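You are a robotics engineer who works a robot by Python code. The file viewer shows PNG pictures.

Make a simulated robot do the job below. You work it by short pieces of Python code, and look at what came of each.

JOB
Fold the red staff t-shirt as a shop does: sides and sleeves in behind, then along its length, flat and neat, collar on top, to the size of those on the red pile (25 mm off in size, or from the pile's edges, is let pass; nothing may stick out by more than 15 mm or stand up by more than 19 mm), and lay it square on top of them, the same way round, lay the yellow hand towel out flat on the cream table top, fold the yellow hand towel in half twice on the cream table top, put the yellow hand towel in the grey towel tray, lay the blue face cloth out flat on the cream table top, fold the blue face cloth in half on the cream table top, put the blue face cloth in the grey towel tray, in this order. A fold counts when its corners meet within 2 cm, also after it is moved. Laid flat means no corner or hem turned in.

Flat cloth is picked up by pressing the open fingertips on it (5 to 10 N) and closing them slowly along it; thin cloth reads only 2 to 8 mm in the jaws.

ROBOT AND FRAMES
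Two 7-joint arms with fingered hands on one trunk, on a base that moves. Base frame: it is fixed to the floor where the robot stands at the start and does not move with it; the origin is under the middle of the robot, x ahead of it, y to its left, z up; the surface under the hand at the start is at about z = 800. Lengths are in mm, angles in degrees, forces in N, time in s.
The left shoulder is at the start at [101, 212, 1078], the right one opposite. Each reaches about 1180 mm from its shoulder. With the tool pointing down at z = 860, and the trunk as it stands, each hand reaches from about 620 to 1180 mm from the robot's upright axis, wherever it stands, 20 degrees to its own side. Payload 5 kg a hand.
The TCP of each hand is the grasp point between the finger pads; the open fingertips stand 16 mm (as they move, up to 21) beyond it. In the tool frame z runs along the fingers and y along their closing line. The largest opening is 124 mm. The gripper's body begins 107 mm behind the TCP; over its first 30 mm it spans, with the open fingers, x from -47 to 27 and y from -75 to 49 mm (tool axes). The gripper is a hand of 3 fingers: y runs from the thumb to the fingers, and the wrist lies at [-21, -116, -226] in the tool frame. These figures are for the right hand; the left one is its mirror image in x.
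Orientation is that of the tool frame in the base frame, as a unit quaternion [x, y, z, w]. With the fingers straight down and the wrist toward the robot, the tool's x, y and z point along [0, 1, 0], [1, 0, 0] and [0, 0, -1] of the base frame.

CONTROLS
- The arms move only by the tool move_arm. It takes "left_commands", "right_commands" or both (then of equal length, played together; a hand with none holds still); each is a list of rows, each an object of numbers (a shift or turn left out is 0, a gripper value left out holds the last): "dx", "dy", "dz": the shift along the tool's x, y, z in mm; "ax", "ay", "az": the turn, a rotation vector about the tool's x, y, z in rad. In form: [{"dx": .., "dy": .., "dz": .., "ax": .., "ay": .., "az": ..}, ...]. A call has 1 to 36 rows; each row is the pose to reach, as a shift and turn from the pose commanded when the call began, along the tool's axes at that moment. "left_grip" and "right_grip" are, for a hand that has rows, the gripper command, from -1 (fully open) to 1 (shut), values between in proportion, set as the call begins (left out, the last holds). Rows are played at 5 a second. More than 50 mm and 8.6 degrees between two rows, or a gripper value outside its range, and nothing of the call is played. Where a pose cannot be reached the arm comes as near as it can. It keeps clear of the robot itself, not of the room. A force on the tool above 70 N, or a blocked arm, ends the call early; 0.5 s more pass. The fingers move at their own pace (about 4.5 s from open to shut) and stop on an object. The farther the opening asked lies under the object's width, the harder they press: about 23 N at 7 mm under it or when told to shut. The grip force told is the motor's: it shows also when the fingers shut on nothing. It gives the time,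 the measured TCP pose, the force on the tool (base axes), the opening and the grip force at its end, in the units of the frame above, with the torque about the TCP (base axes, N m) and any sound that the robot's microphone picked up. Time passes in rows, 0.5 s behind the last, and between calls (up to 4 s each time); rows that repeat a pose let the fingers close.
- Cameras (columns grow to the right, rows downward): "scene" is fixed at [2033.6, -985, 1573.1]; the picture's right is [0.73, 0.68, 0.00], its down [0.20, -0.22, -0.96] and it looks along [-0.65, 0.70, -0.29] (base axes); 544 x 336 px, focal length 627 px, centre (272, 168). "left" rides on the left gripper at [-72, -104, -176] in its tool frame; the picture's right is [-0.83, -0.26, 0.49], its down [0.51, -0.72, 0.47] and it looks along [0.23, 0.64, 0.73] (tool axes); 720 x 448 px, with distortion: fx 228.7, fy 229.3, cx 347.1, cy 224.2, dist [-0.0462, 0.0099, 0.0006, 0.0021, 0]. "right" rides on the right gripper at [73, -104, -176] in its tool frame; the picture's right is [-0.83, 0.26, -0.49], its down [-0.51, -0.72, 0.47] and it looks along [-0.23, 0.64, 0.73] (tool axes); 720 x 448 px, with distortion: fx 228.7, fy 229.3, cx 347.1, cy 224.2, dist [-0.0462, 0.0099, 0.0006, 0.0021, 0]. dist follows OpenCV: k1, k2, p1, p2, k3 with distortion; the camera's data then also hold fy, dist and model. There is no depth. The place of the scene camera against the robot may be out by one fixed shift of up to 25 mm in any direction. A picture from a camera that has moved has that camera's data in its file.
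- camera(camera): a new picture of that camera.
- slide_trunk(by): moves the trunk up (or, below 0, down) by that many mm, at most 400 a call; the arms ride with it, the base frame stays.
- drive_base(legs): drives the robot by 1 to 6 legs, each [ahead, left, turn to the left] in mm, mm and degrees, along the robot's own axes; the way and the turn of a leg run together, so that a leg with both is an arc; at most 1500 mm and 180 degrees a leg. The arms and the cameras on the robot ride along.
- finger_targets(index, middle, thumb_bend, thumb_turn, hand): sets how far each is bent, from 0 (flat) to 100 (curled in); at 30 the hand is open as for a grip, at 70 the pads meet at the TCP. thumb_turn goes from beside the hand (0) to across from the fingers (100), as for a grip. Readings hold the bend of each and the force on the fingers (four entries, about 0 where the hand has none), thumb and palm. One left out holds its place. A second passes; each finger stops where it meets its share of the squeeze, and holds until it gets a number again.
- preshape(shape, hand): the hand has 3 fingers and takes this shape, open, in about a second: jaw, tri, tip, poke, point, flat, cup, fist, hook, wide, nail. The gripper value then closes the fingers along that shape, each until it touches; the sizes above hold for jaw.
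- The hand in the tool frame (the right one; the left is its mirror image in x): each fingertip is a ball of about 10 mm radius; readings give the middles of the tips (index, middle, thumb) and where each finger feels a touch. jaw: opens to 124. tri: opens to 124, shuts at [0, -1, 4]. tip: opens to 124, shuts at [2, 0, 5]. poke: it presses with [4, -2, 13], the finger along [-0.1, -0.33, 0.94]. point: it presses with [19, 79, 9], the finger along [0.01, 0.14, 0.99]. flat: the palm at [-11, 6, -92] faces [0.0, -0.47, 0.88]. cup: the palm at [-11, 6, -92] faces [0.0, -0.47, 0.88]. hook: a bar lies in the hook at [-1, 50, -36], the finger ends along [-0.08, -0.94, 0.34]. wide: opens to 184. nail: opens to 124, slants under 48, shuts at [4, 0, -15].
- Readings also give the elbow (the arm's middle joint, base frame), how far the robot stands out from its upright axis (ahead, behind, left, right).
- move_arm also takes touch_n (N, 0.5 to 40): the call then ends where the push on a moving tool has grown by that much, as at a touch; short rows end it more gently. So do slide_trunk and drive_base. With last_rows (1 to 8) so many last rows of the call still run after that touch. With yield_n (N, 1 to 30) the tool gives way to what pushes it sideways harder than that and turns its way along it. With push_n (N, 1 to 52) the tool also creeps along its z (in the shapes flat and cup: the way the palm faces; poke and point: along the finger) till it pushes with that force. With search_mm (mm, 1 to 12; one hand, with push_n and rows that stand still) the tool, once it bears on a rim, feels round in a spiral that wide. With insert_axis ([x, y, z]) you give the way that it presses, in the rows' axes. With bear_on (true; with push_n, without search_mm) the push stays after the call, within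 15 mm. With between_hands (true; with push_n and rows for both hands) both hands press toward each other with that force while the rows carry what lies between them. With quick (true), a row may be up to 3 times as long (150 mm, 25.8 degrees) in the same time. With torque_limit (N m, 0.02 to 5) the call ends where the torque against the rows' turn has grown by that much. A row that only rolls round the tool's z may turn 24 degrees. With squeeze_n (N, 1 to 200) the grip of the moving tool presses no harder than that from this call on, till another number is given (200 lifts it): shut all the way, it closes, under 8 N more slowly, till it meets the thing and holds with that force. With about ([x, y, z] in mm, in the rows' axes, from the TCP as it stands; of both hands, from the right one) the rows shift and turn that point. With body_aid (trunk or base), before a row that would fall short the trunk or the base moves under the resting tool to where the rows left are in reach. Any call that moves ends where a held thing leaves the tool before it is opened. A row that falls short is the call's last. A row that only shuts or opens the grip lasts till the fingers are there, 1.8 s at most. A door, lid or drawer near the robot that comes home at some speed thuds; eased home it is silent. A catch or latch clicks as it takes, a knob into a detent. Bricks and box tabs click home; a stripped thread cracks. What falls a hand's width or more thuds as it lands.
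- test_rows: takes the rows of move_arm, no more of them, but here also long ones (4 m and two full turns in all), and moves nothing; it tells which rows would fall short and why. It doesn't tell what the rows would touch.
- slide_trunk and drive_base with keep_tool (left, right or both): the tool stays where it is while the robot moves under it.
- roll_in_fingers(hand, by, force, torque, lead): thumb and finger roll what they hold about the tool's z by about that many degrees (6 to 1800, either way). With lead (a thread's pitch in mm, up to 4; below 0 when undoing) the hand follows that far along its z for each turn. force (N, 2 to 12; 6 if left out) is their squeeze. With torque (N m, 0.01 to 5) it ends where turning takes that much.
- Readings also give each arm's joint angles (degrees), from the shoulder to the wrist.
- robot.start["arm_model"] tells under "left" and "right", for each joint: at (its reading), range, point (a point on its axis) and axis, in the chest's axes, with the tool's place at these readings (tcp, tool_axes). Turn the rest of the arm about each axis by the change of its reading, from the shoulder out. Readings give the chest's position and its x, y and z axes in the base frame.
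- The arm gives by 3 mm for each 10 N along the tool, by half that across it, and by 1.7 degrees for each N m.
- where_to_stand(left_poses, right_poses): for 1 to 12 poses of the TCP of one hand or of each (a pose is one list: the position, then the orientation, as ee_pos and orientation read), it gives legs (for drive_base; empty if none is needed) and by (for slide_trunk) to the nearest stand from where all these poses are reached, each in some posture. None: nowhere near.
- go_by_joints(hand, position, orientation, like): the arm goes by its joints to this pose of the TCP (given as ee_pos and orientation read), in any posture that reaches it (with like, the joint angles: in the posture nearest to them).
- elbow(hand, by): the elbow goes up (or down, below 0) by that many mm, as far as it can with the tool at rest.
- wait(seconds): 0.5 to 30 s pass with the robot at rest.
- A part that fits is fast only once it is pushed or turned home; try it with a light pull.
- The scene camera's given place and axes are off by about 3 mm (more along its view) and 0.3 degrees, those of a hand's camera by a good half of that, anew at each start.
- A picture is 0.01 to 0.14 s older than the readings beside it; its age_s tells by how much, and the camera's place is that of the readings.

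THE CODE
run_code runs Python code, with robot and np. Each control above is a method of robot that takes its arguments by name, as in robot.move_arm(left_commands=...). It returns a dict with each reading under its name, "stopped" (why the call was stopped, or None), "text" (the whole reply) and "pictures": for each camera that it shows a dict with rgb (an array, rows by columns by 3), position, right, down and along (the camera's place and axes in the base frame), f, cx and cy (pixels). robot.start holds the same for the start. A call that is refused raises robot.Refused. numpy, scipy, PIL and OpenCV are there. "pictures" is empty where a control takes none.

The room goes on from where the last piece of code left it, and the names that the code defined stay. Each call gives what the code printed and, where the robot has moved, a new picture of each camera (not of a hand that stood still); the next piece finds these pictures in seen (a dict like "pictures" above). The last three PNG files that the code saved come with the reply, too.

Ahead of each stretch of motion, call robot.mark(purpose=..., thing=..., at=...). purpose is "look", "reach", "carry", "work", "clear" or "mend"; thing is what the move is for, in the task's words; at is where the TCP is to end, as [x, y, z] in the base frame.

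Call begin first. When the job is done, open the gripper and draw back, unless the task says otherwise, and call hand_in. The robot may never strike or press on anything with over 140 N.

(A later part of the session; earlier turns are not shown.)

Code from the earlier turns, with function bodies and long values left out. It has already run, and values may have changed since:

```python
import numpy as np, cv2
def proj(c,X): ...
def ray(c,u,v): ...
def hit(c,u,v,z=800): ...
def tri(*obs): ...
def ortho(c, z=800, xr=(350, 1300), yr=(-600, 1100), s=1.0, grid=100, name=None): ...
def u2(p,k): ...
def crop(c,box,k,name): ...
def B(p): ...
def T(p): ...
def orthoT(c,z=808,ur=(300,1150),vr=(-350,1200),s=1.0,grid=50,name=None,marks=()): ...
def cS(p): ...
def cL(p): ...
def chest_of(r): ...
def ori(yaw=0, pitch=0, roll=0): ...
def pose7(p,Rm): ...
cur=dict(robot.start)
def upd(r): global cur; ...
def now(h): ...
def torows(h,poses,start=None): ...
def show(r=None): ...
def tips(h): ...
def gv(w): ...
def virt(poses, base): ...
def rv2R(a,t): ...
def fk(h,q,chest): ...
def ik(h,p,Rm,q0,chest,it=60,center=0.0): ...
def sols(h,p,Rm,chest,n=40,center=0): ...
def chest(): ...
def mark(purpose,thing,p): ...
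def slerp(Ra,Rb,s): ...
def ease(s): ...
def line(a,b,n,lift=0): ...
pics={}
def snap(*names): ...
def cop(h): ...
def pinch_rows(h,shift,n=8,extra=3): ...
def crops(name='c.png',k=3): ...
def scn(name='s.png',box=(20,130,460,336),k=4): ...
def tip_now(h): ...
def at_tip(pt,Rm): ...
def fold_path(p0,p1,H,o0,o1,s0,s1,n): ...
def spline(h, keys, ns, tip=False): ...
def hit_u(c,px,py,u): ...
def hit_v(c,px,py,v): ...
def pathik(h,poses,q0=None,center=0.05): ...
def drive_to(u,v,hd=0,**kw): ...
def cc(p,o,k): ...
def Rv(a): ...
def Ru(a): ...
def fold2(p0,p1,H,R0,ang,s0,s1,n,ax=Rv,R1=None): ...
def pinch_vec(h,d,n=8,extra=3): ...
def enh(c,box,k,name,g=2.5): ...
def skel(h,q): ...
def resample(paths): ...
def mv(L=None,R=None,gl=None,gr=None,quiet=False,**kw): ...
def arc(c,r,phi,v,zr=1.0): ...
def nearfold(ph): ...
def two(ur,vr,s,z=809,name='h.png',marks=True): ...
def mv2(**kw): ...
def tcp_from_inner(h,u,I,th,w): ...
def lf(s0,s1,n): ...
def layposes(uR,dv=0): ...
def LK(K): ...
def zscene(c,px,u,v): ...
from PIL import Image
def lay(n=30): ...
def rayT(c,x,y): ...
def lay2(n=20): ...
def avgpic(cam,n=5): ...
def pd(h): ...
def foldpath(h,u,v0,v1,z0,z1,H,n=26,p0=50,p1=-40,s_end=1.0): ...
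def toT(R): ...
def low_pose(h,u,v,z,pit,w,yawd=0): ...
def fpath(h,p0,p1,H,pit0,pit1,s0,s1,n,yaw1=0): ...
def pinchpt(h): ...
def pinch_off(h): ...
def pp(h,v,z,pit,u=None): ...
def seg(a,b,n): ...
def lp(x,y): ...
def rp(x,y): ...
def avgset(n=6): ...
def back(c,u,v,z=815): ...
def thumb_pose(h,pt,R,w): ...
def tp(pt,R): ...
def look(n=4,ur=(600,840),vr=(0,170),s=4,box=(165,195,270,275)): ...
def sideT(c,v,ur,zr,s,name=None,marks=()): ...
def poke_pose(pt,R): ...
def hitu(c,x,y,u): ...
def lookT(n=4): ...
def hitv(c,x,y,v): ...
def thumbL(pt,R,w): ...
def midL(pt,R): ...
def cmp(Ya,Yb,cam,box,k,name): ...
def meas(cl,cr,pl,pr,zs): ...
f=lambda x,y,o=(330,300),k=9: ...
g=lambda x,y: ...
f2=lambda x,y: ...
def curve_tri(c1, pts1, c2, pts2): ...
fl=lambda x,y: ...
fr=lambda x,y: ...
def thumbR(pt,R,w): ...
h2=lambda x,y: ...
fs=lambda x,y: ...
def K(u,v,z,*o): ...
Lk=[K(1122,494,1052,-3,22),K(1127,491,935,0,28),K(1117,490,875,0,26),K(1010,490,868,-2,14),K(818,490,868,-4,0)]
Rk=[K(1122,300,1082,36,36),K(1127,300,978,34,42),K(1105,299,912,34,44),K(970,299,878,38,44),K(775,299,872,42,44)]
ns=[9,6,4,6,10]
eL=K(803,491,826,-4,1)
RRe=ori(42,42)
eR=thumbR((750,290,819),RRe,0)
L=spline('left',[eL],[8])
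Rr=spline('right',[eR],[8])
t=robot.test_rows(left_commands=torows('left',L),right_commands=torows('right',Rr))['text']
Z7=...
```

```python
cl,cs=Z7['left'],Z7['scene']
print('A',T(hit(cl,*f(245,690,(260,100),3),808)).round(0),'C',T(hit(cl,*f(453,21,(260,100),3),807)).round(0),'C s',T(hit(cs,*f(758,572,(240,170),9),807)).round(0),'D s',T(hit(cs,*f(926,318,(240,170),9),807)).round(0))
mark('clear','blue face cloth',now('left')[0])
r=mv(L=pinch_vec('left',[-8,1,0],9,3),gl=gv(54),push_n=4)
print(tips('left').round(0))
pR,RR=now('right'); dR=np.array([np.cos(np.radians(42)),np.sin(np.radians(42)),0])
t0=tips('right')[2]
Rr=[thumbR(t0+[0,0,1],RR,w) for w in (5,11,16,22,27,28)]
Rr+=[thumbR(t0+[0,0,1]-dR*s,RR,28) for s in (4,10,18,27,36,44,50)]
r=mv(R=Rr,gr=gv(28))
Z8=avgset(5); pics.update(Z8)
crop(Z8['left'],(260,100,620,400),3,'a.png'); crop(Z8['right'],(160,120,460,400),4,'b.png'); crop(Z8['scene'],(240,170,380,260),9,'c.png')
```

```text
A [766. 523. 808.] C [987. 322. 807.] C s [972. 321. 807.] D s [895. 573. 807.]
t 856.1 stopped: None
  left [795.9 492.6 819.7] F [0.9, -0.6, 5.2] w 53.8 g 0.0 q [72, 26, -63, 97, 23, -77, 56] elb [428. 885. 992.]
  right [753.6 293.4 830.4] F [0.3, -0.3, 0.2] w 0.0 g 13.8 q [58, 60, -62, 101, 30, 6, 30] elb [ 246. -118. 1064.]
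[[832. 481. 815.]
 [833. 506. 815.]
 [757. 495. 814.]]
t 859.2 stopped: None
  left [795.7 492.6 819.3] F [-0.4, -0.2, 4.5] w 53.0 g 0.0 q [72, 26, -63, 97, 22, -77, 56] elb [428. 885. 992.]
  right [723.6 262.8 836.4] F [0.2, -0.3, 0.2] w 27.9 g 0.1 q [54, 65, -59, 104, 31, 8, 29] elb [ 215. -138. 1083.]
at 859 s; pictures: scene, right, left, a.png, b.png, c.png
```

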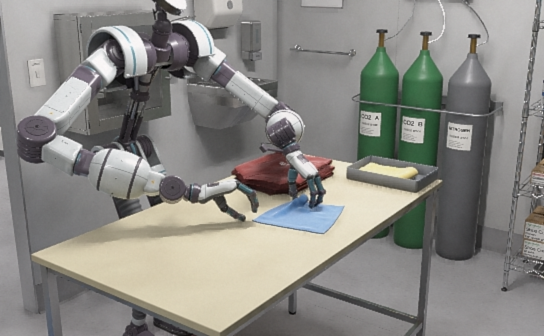

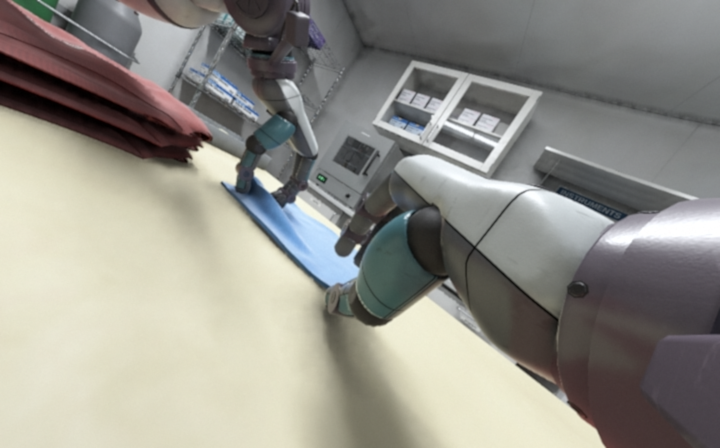

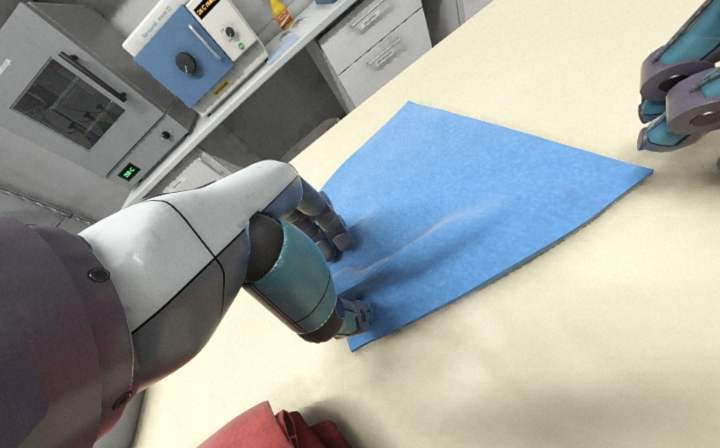

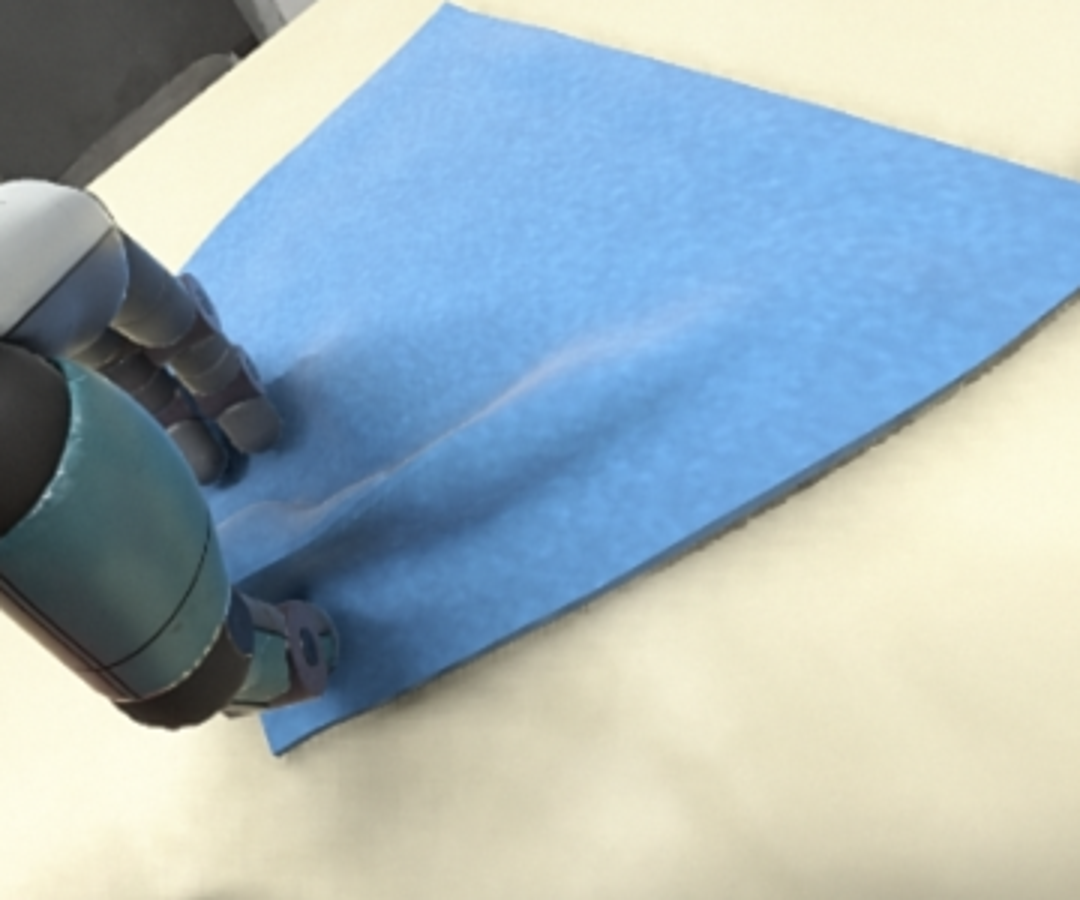

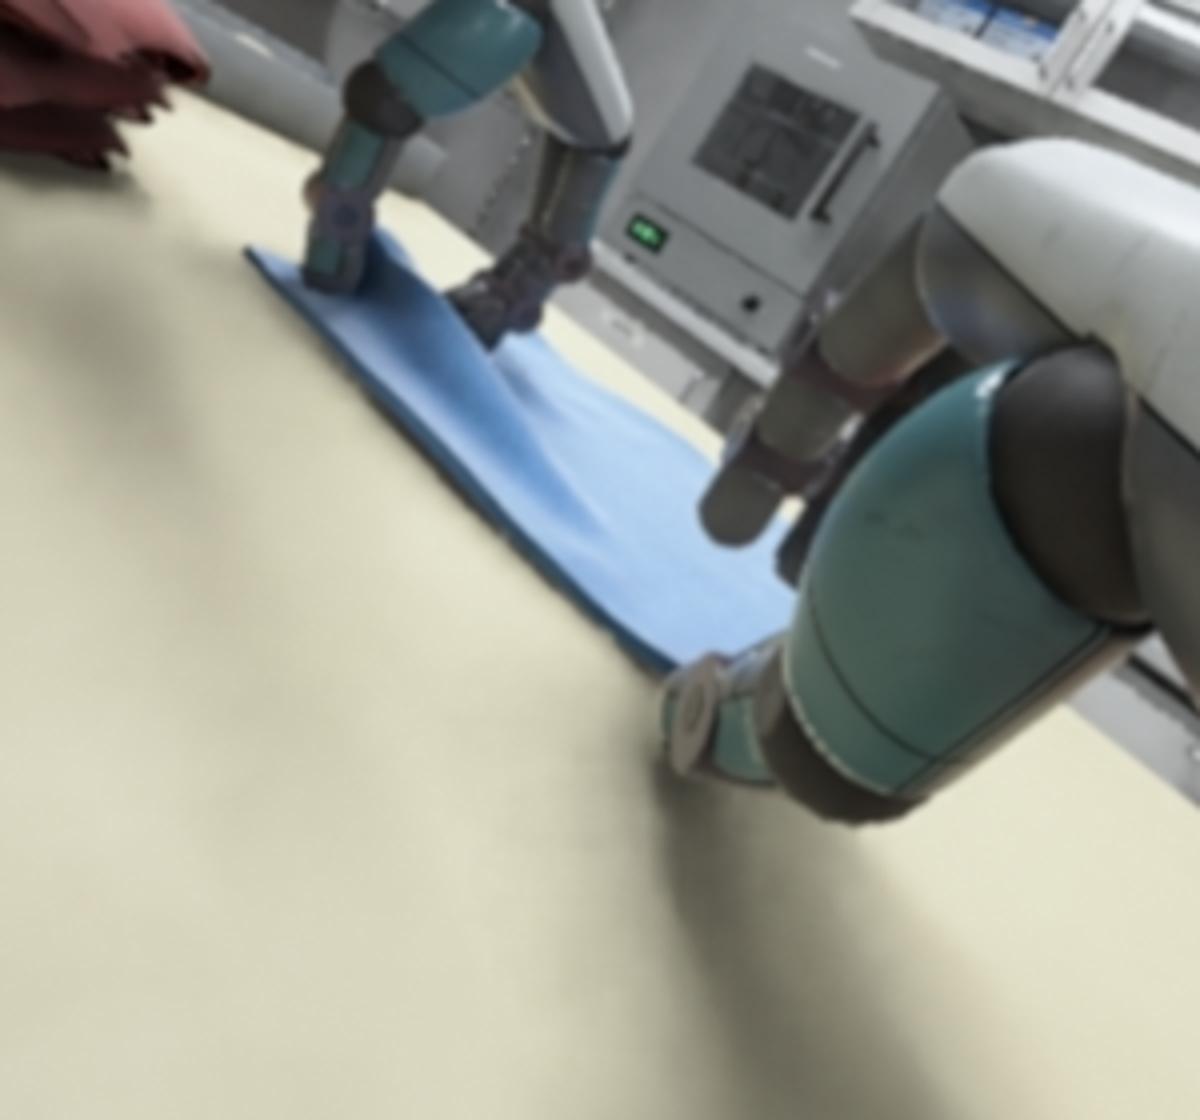

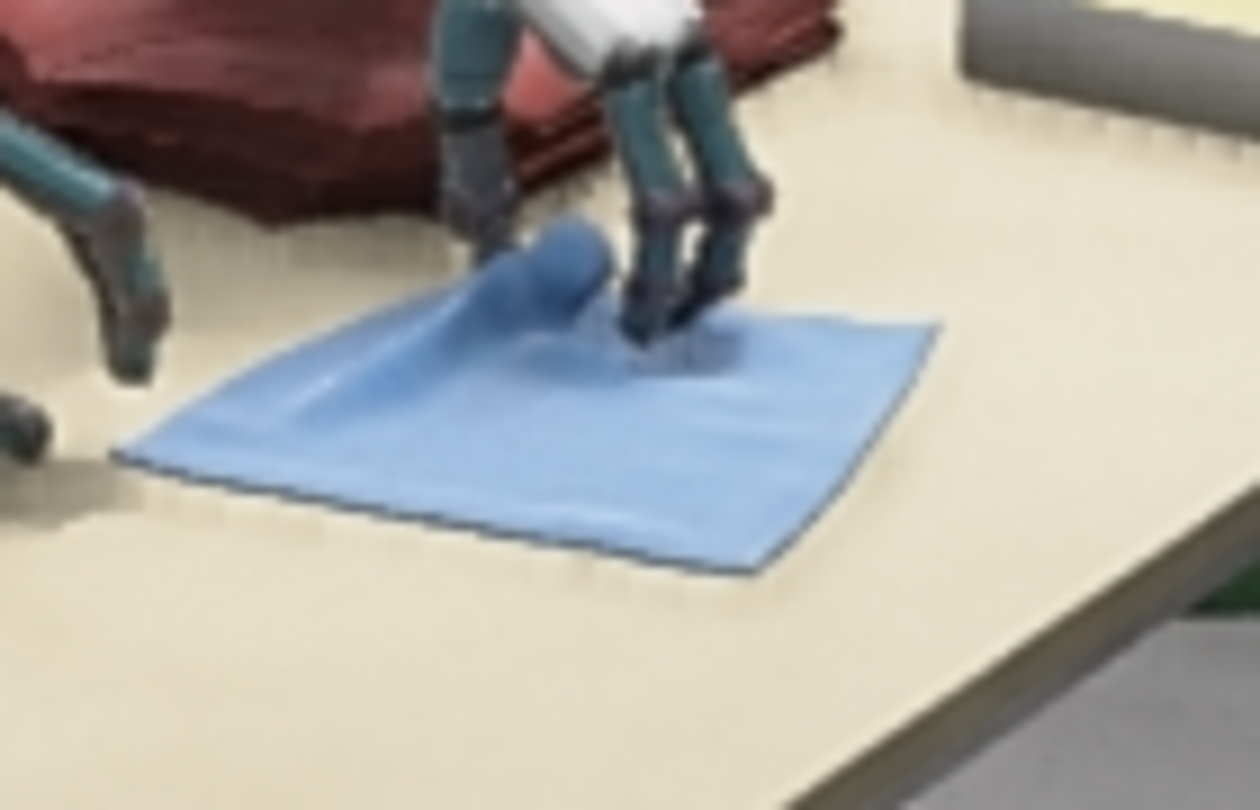

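```python
mark('work','blue face cloth',now('left')[0]+[18,0,0])
r=mv(L=pinch_vec('left',[19,-1,0],7,3),gl=gv(92),push_n=4)
print(tips('left').round(0))
Z9=avgset(5); pics.update(Z9)
crop(Z9['left'],(260,90,680,420),3,'a.png'); crop(Z9['right'],(200,150,380,310),6,'b.png'); crop(Z9['scene'],(240,170,380,260),9,'c.png')
```

```text
t 861.4 stopped: None
  left [814.2 491.1 819.6] F [-0.3, -0.3, 3.1] w 71.1 g 1.3 q [73, 24, -62, 94, 23, -76, 55] elb [435. 876. 995.]
  right [723.9 263.  836.6] F [0.1, -0.4, 0.0] w 27.9 g 0.1 q [54, 65, -59, 104, 31, 8, 29] elb [ 215. -138. 1084.]
[[857. 479. 815.]
 [863. 502. 816.]
 [769. 495. 815.]]
at 861 s; pictures: scene, left, a.png, b.png, c.png
```

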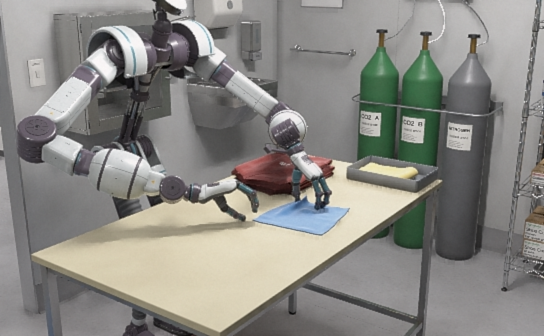

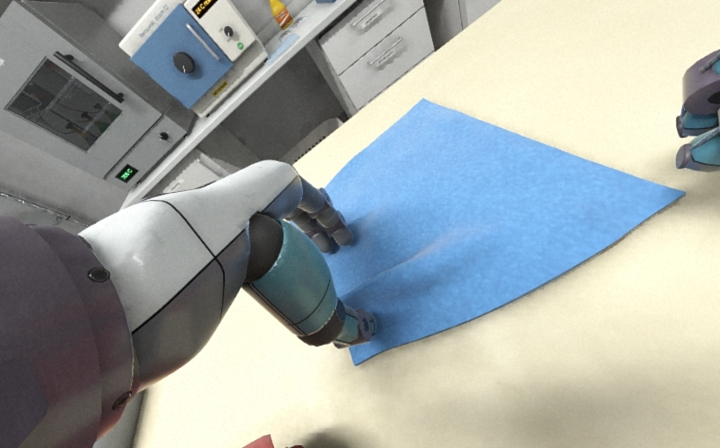

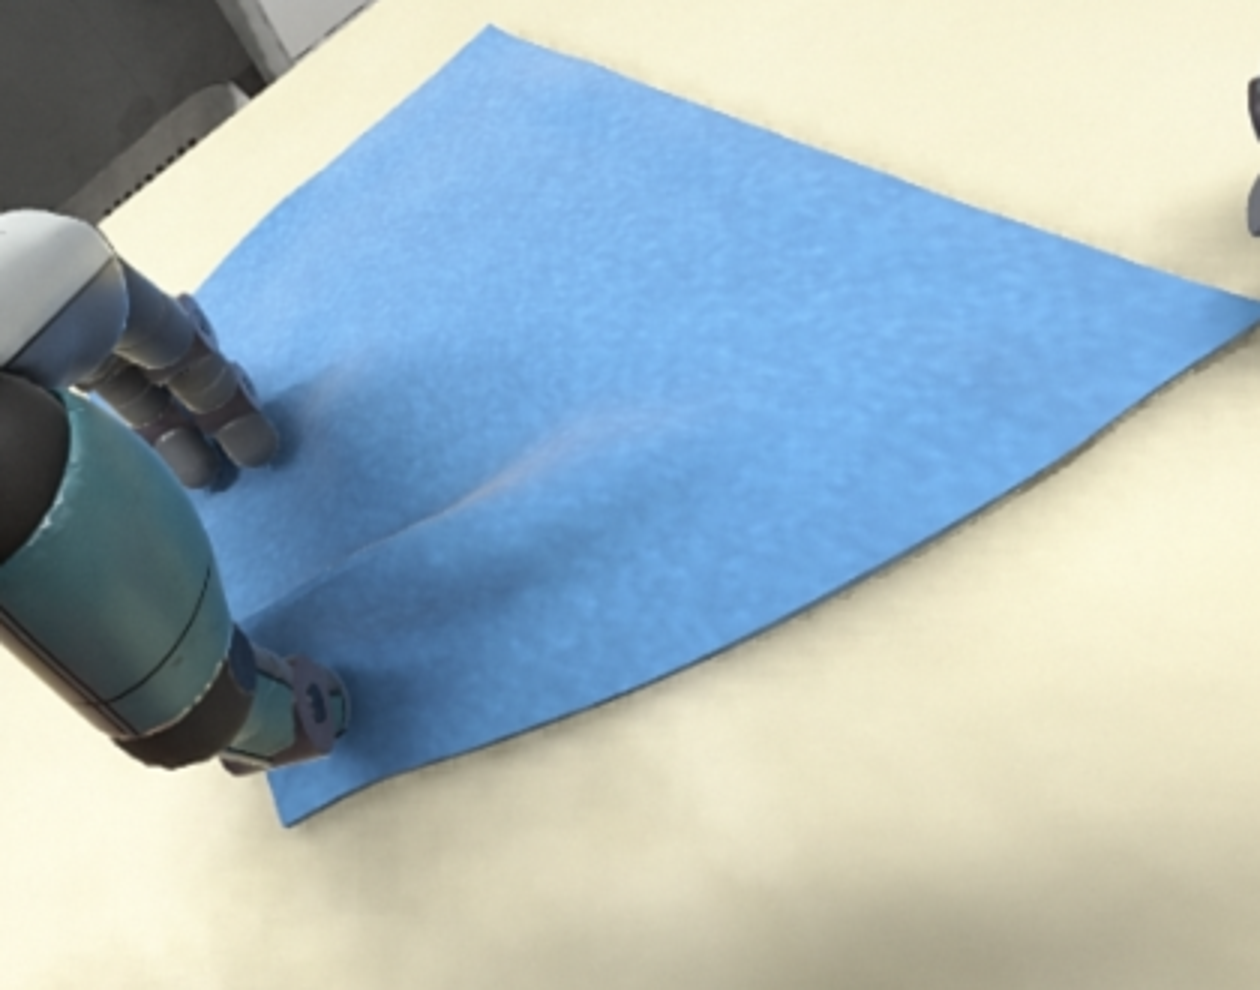

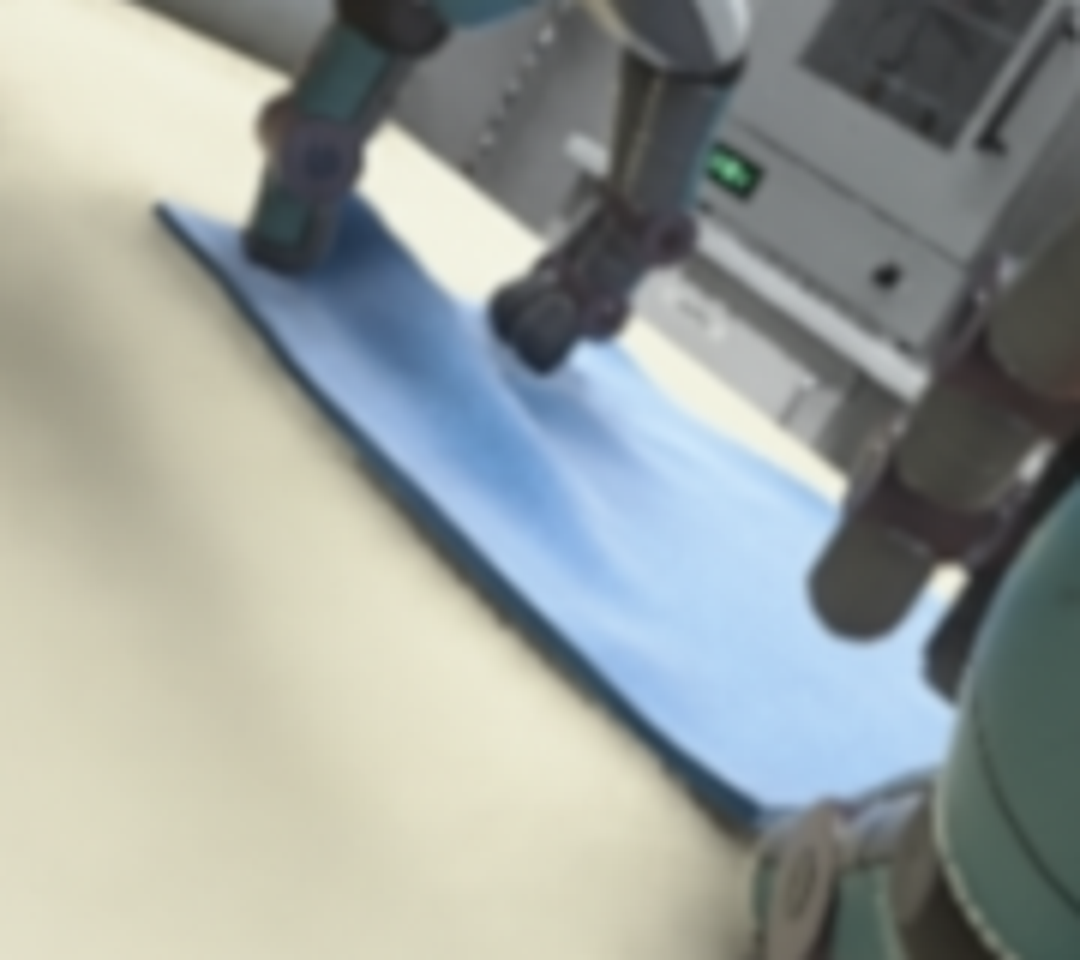

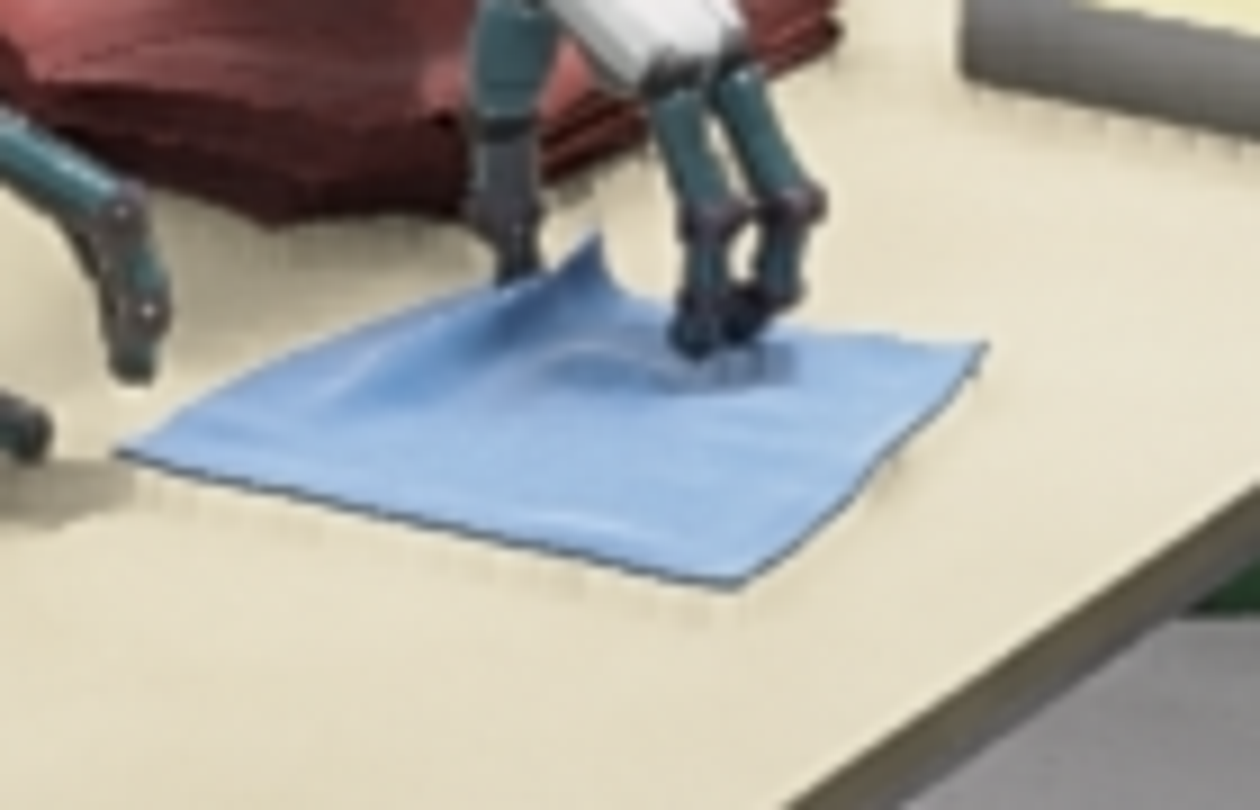

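```python
pL,RL=now('left'); pR,RR=now('right')
eL=K(800,455,905,-4,4); eR=K(800,240,905,25,12)
L=spline('left',[(pL+[0,0,16],RL),eL],[3,8]); Rr=spline('right',[(pR+[0,-5,25],RR),eR],[3,8])
t=robot.test_rows(left_commands=torows('left',L),right_commands=torows('right',Rr))['text']; print(t[:100])
if t.startswith('every'):
    mark('clear','blue face cloth',eL[0])
    r=mv(L=L,R=Rr,gl=gv(62),gr=gv(50))
    Z10=avgset(6); pics.update(Z10)
    two((690,1060),(230,580),2.4,z=807); crop(Z10['right'],(170,130,420,380),4,'b.png'); crop(Z10['scene'],(240,170,380,260),9,'c.png')
```

```text
every row is in reach
left fingertips at the last pose, as now bent (base frame): [[780.0, 546.0, 90
t 862.5 stopped: stopped in row 4 (left hand): the held thing left the tool; the commanded pose is now the measured one
  left [814.1 490.9 838.2] F [0.0, -0.5, -0.8] w 59.3 g 0.0 q [74, 25, -62, 95, 24, -78, 54] elb [ 438.  877. 1000.]
  right [726.1 256.3 864.9] F [-0.1, -0.2, 0.2] w 49.8 g 0.1 q [57, 68, -61, 107, 31, 7, 32] elb [ 217. -148. 1107.]
!! stopped in row 4 (left hand): the held thing left the tool; the commanded pose is now the measured one []
at 863 s; pictures: scene, right, left, h.png, b.png, c.png
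```

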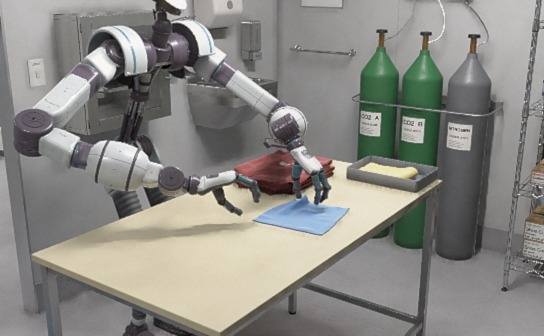

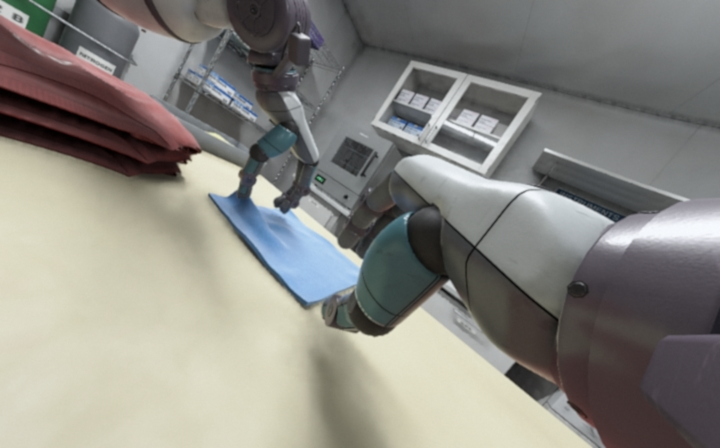

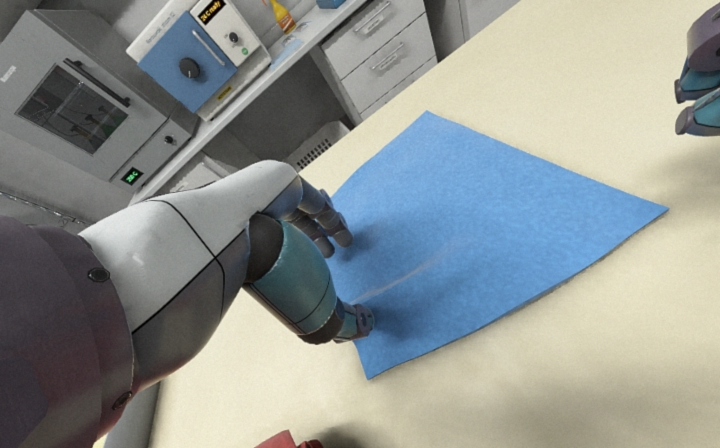

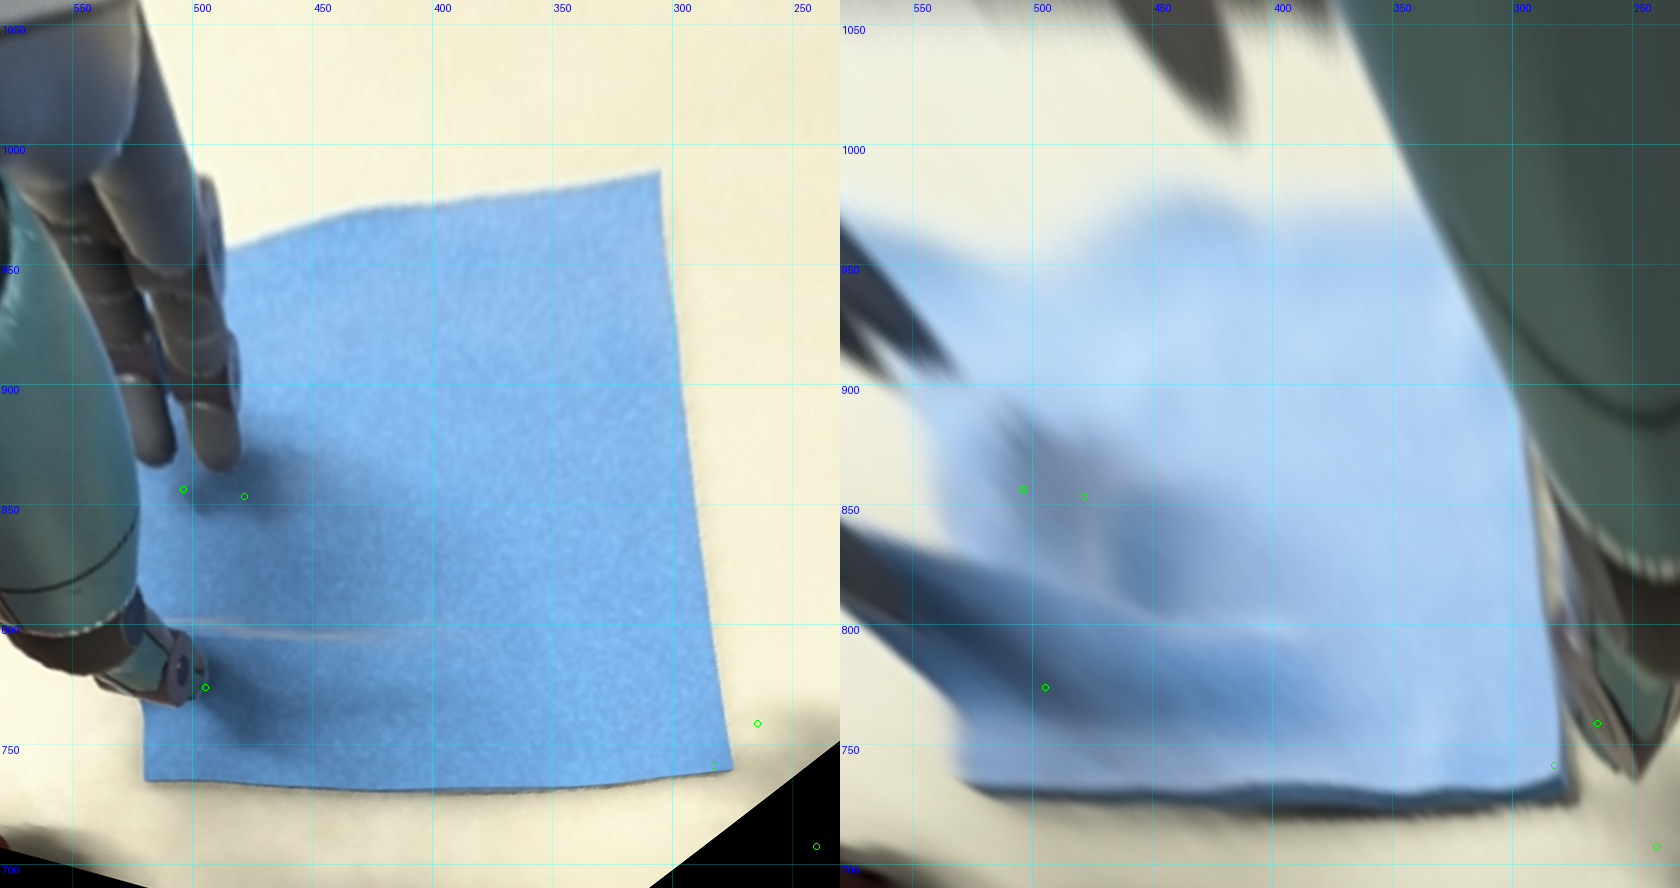

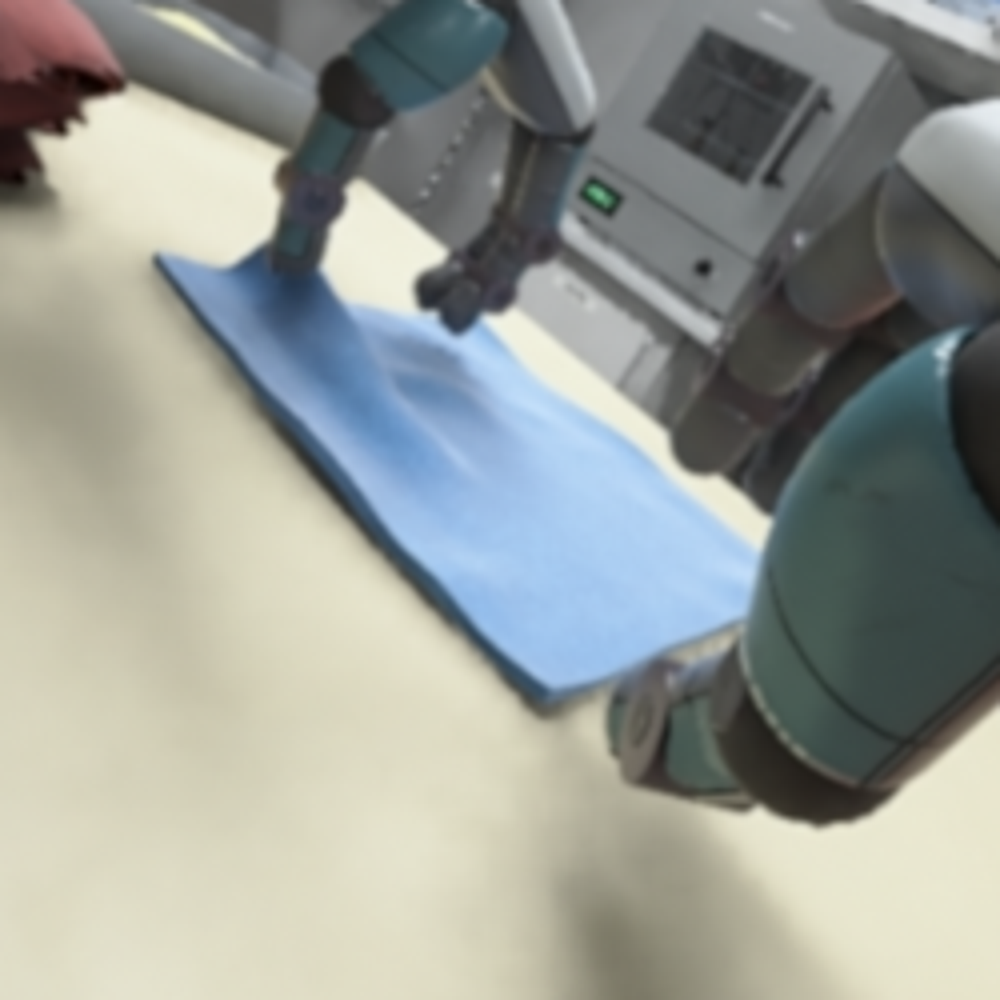

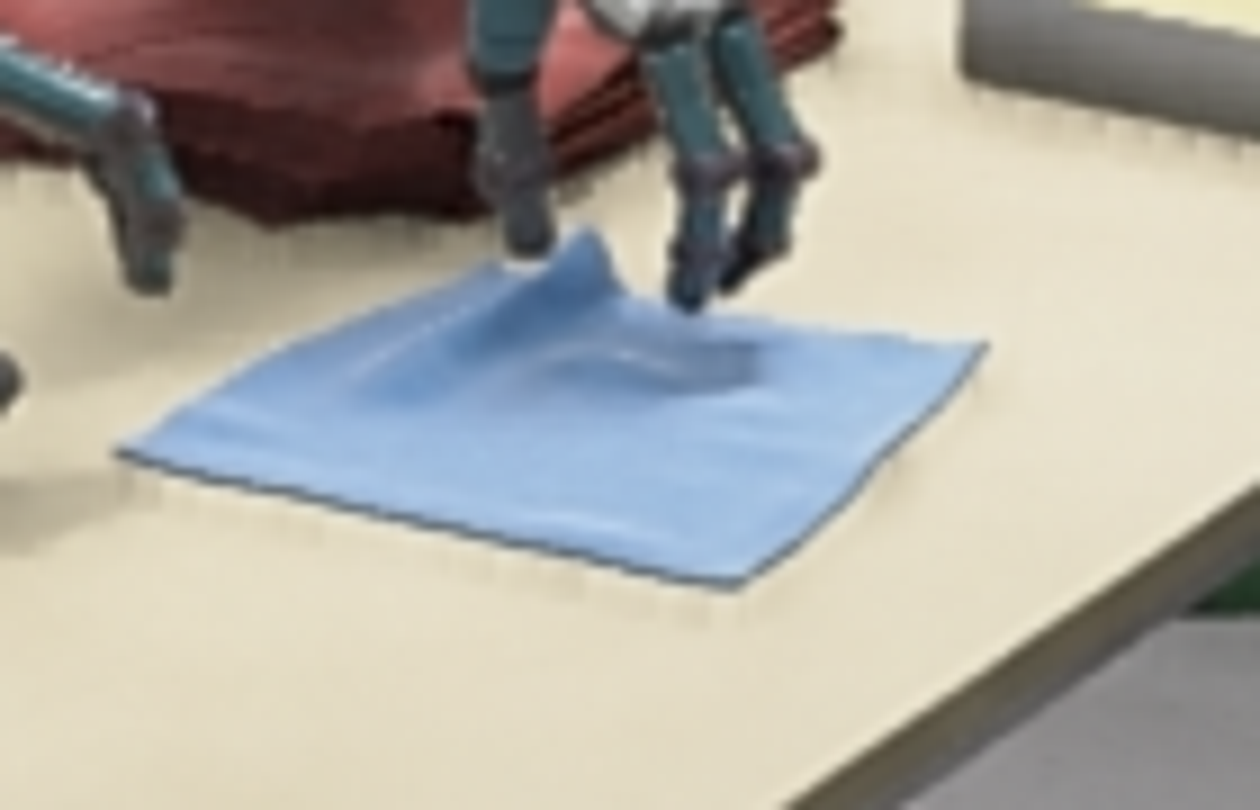

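```python
pL,RL=now('left'); pR,RR=now('right')
R1=ori(-2,1)
p1=thumbL((767,511,826),R1,44)[0]
L=spline('left',[(p1+[4,-4,22],R1),(p1,R1)],[5,4]); eR=K(800,230,905,25,12); Rr=spline('right',[eR],[9])
mark('work','blue face cloth',p1)
r=mv2(L=L,R=Rr,gl=gv(44))
r=mv2(L=[now('left')]*5,push_n=5)
print(tips('left').round(0))
r=mv(L=pinch_vec('left',[19,0,0],8,5),gl=gv(88),push_n=5)
print(tips('left').round(0))
Z11=avgset(5); pics.update(Z11)
crop(Z11['right'],(150,110,400,360),4,'b.png'); crop(Z11['scene'],(240,170,380,260),9,'c.png')
```

```text
t 864.8 stopped: None
  left [799.6 509.9 830.3] F [0.4, -0.2, -0.7] w 45.4 g 0.1 q [72, 26, -61, 98, 22, -79, 56] elb [425. 892. 992.]
  right [799.9 229.9 905.3] F [-0.1, -0.2, 0.4] w 49.8 g 0.1 q [91, 63, -82, 104, 54, -35, 31] elb [ 320. -126. 1182.]
t 866.3 stopped: None
  left [800.1 510.1 820. ] F [0.5, -0.3, 1.7] w 43.3 g 0.0 q [71, 26, -61, 97, 22, -78, 56] elb [422. 890. 988.]
  right [799.7 230.  905.6] F [-0.2, -0.1, 0.6] w 49.8 g 0.1 q [91, 63, -82, 105, 54, -35, 31] elb [ 320. -126. 1182.]
[[832. 501. 816.]
 [833. 525. 816.]
 [768. 511. 815.]]
t 869.1 stopped: None
  left [819.3 509.8 819.2] F [0.7, -0.7, 5.7] w 60.6 g 0.6 q [72, 25, -60, 94, 23, -77, 55] elb [430. 881. 991.]
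  right [799.5 230.  905.7] F [-0.1, -0.2, 0.4] w 49.8 g 0.1 q [91, 63, -82, 105, 54, -35, 31] elb [ 320. -126. 1182.]
[[858. 500. 814.]
 [862. 524. 815.]
 [780. 511. 815.]]
at 869 s; pictures: scene, right, left, b.png, c.png
```

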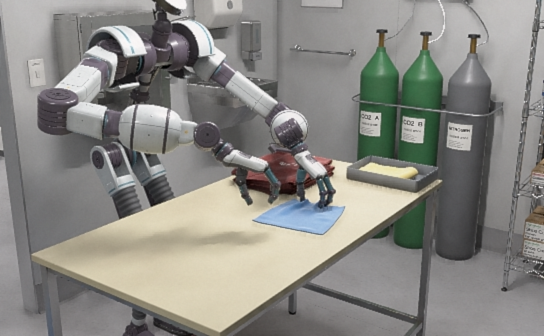

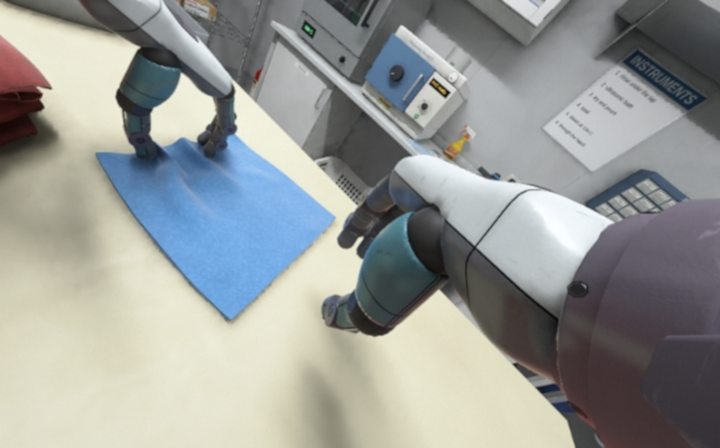

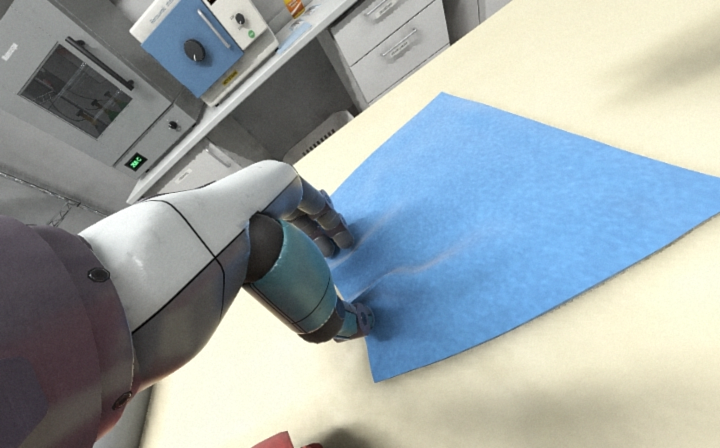

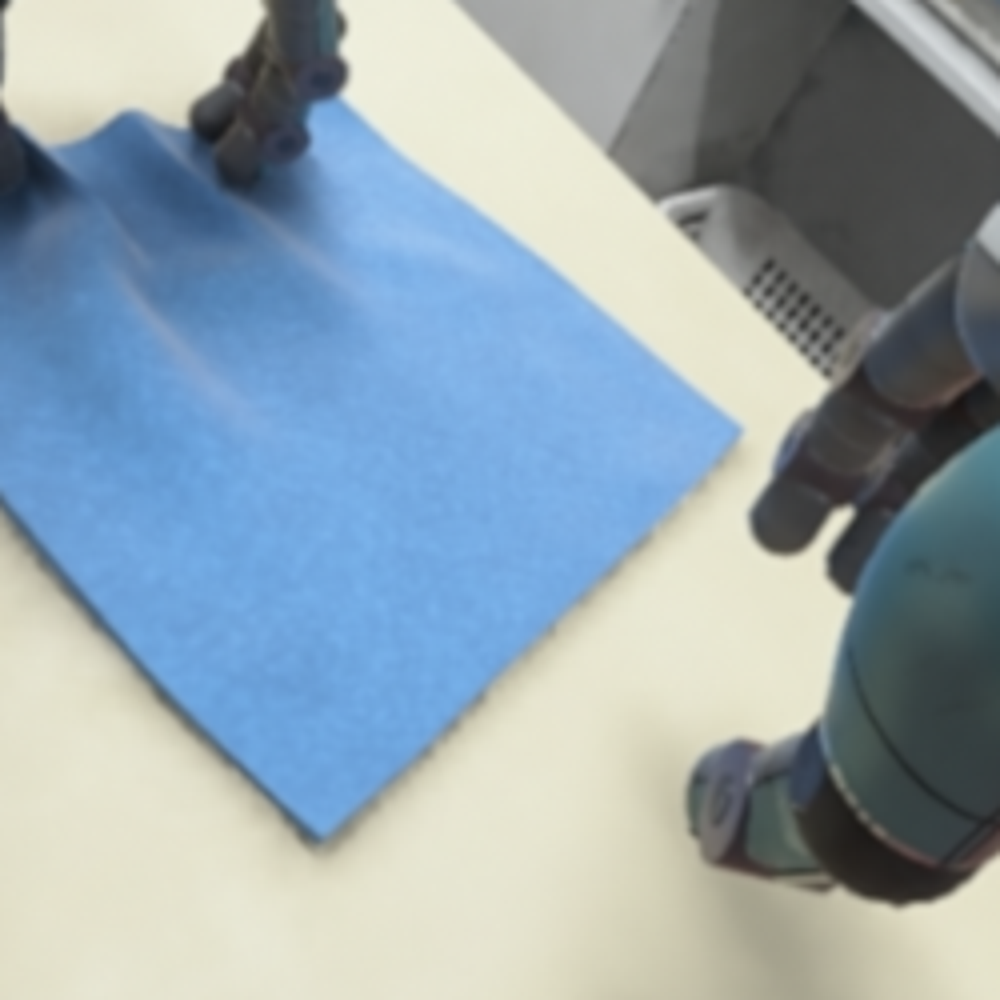

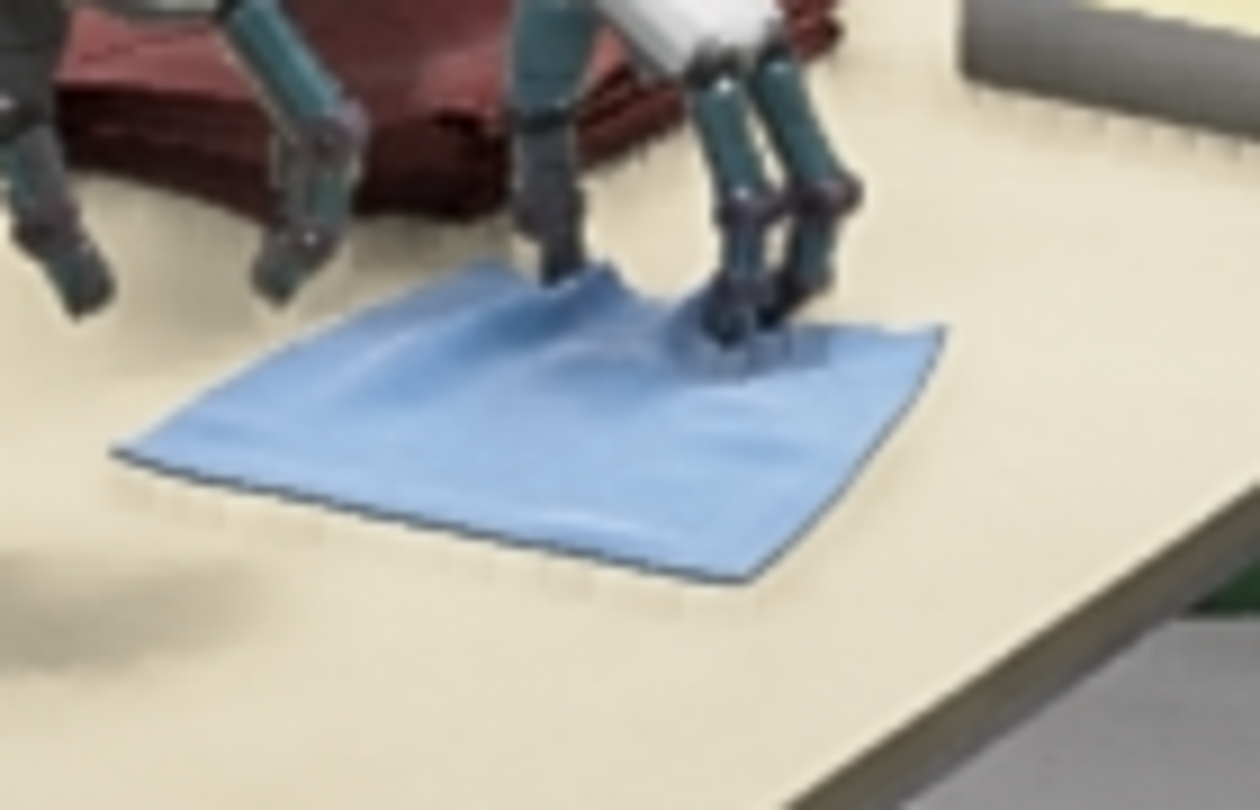

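```python
r=upd(robot.camera(camera='left')); print(tips('left').round(0),cur['left_gripper_width'],cur['left_contact_force'])
Z11=avgset(8); pics.update(Z11)
two((690,1060),(230,580),2.4,z=807)
crop(Z11['right'],(85,115,265,205),7,'b.png')
ims=[crop(Z['scene'],(285,190,360,225),10,'t.png') for Z in (Z8,Z9,Z10,Z11)]
I=Image.new('RGB',(1500,700))
for i,m in enumerate(ims): I.paste(m,((i%2)*750,(i//2)*350))
I.save('c.png')
import os; os.remove('t.png')
```

```text
[[858. 500. 814.]
 [862. 524. 815.]
 [780. 511. 815.]] 60.6 [0.7, -0.7, 5.7]
at 869 s; pictures: h.png, b.png, c.png
```

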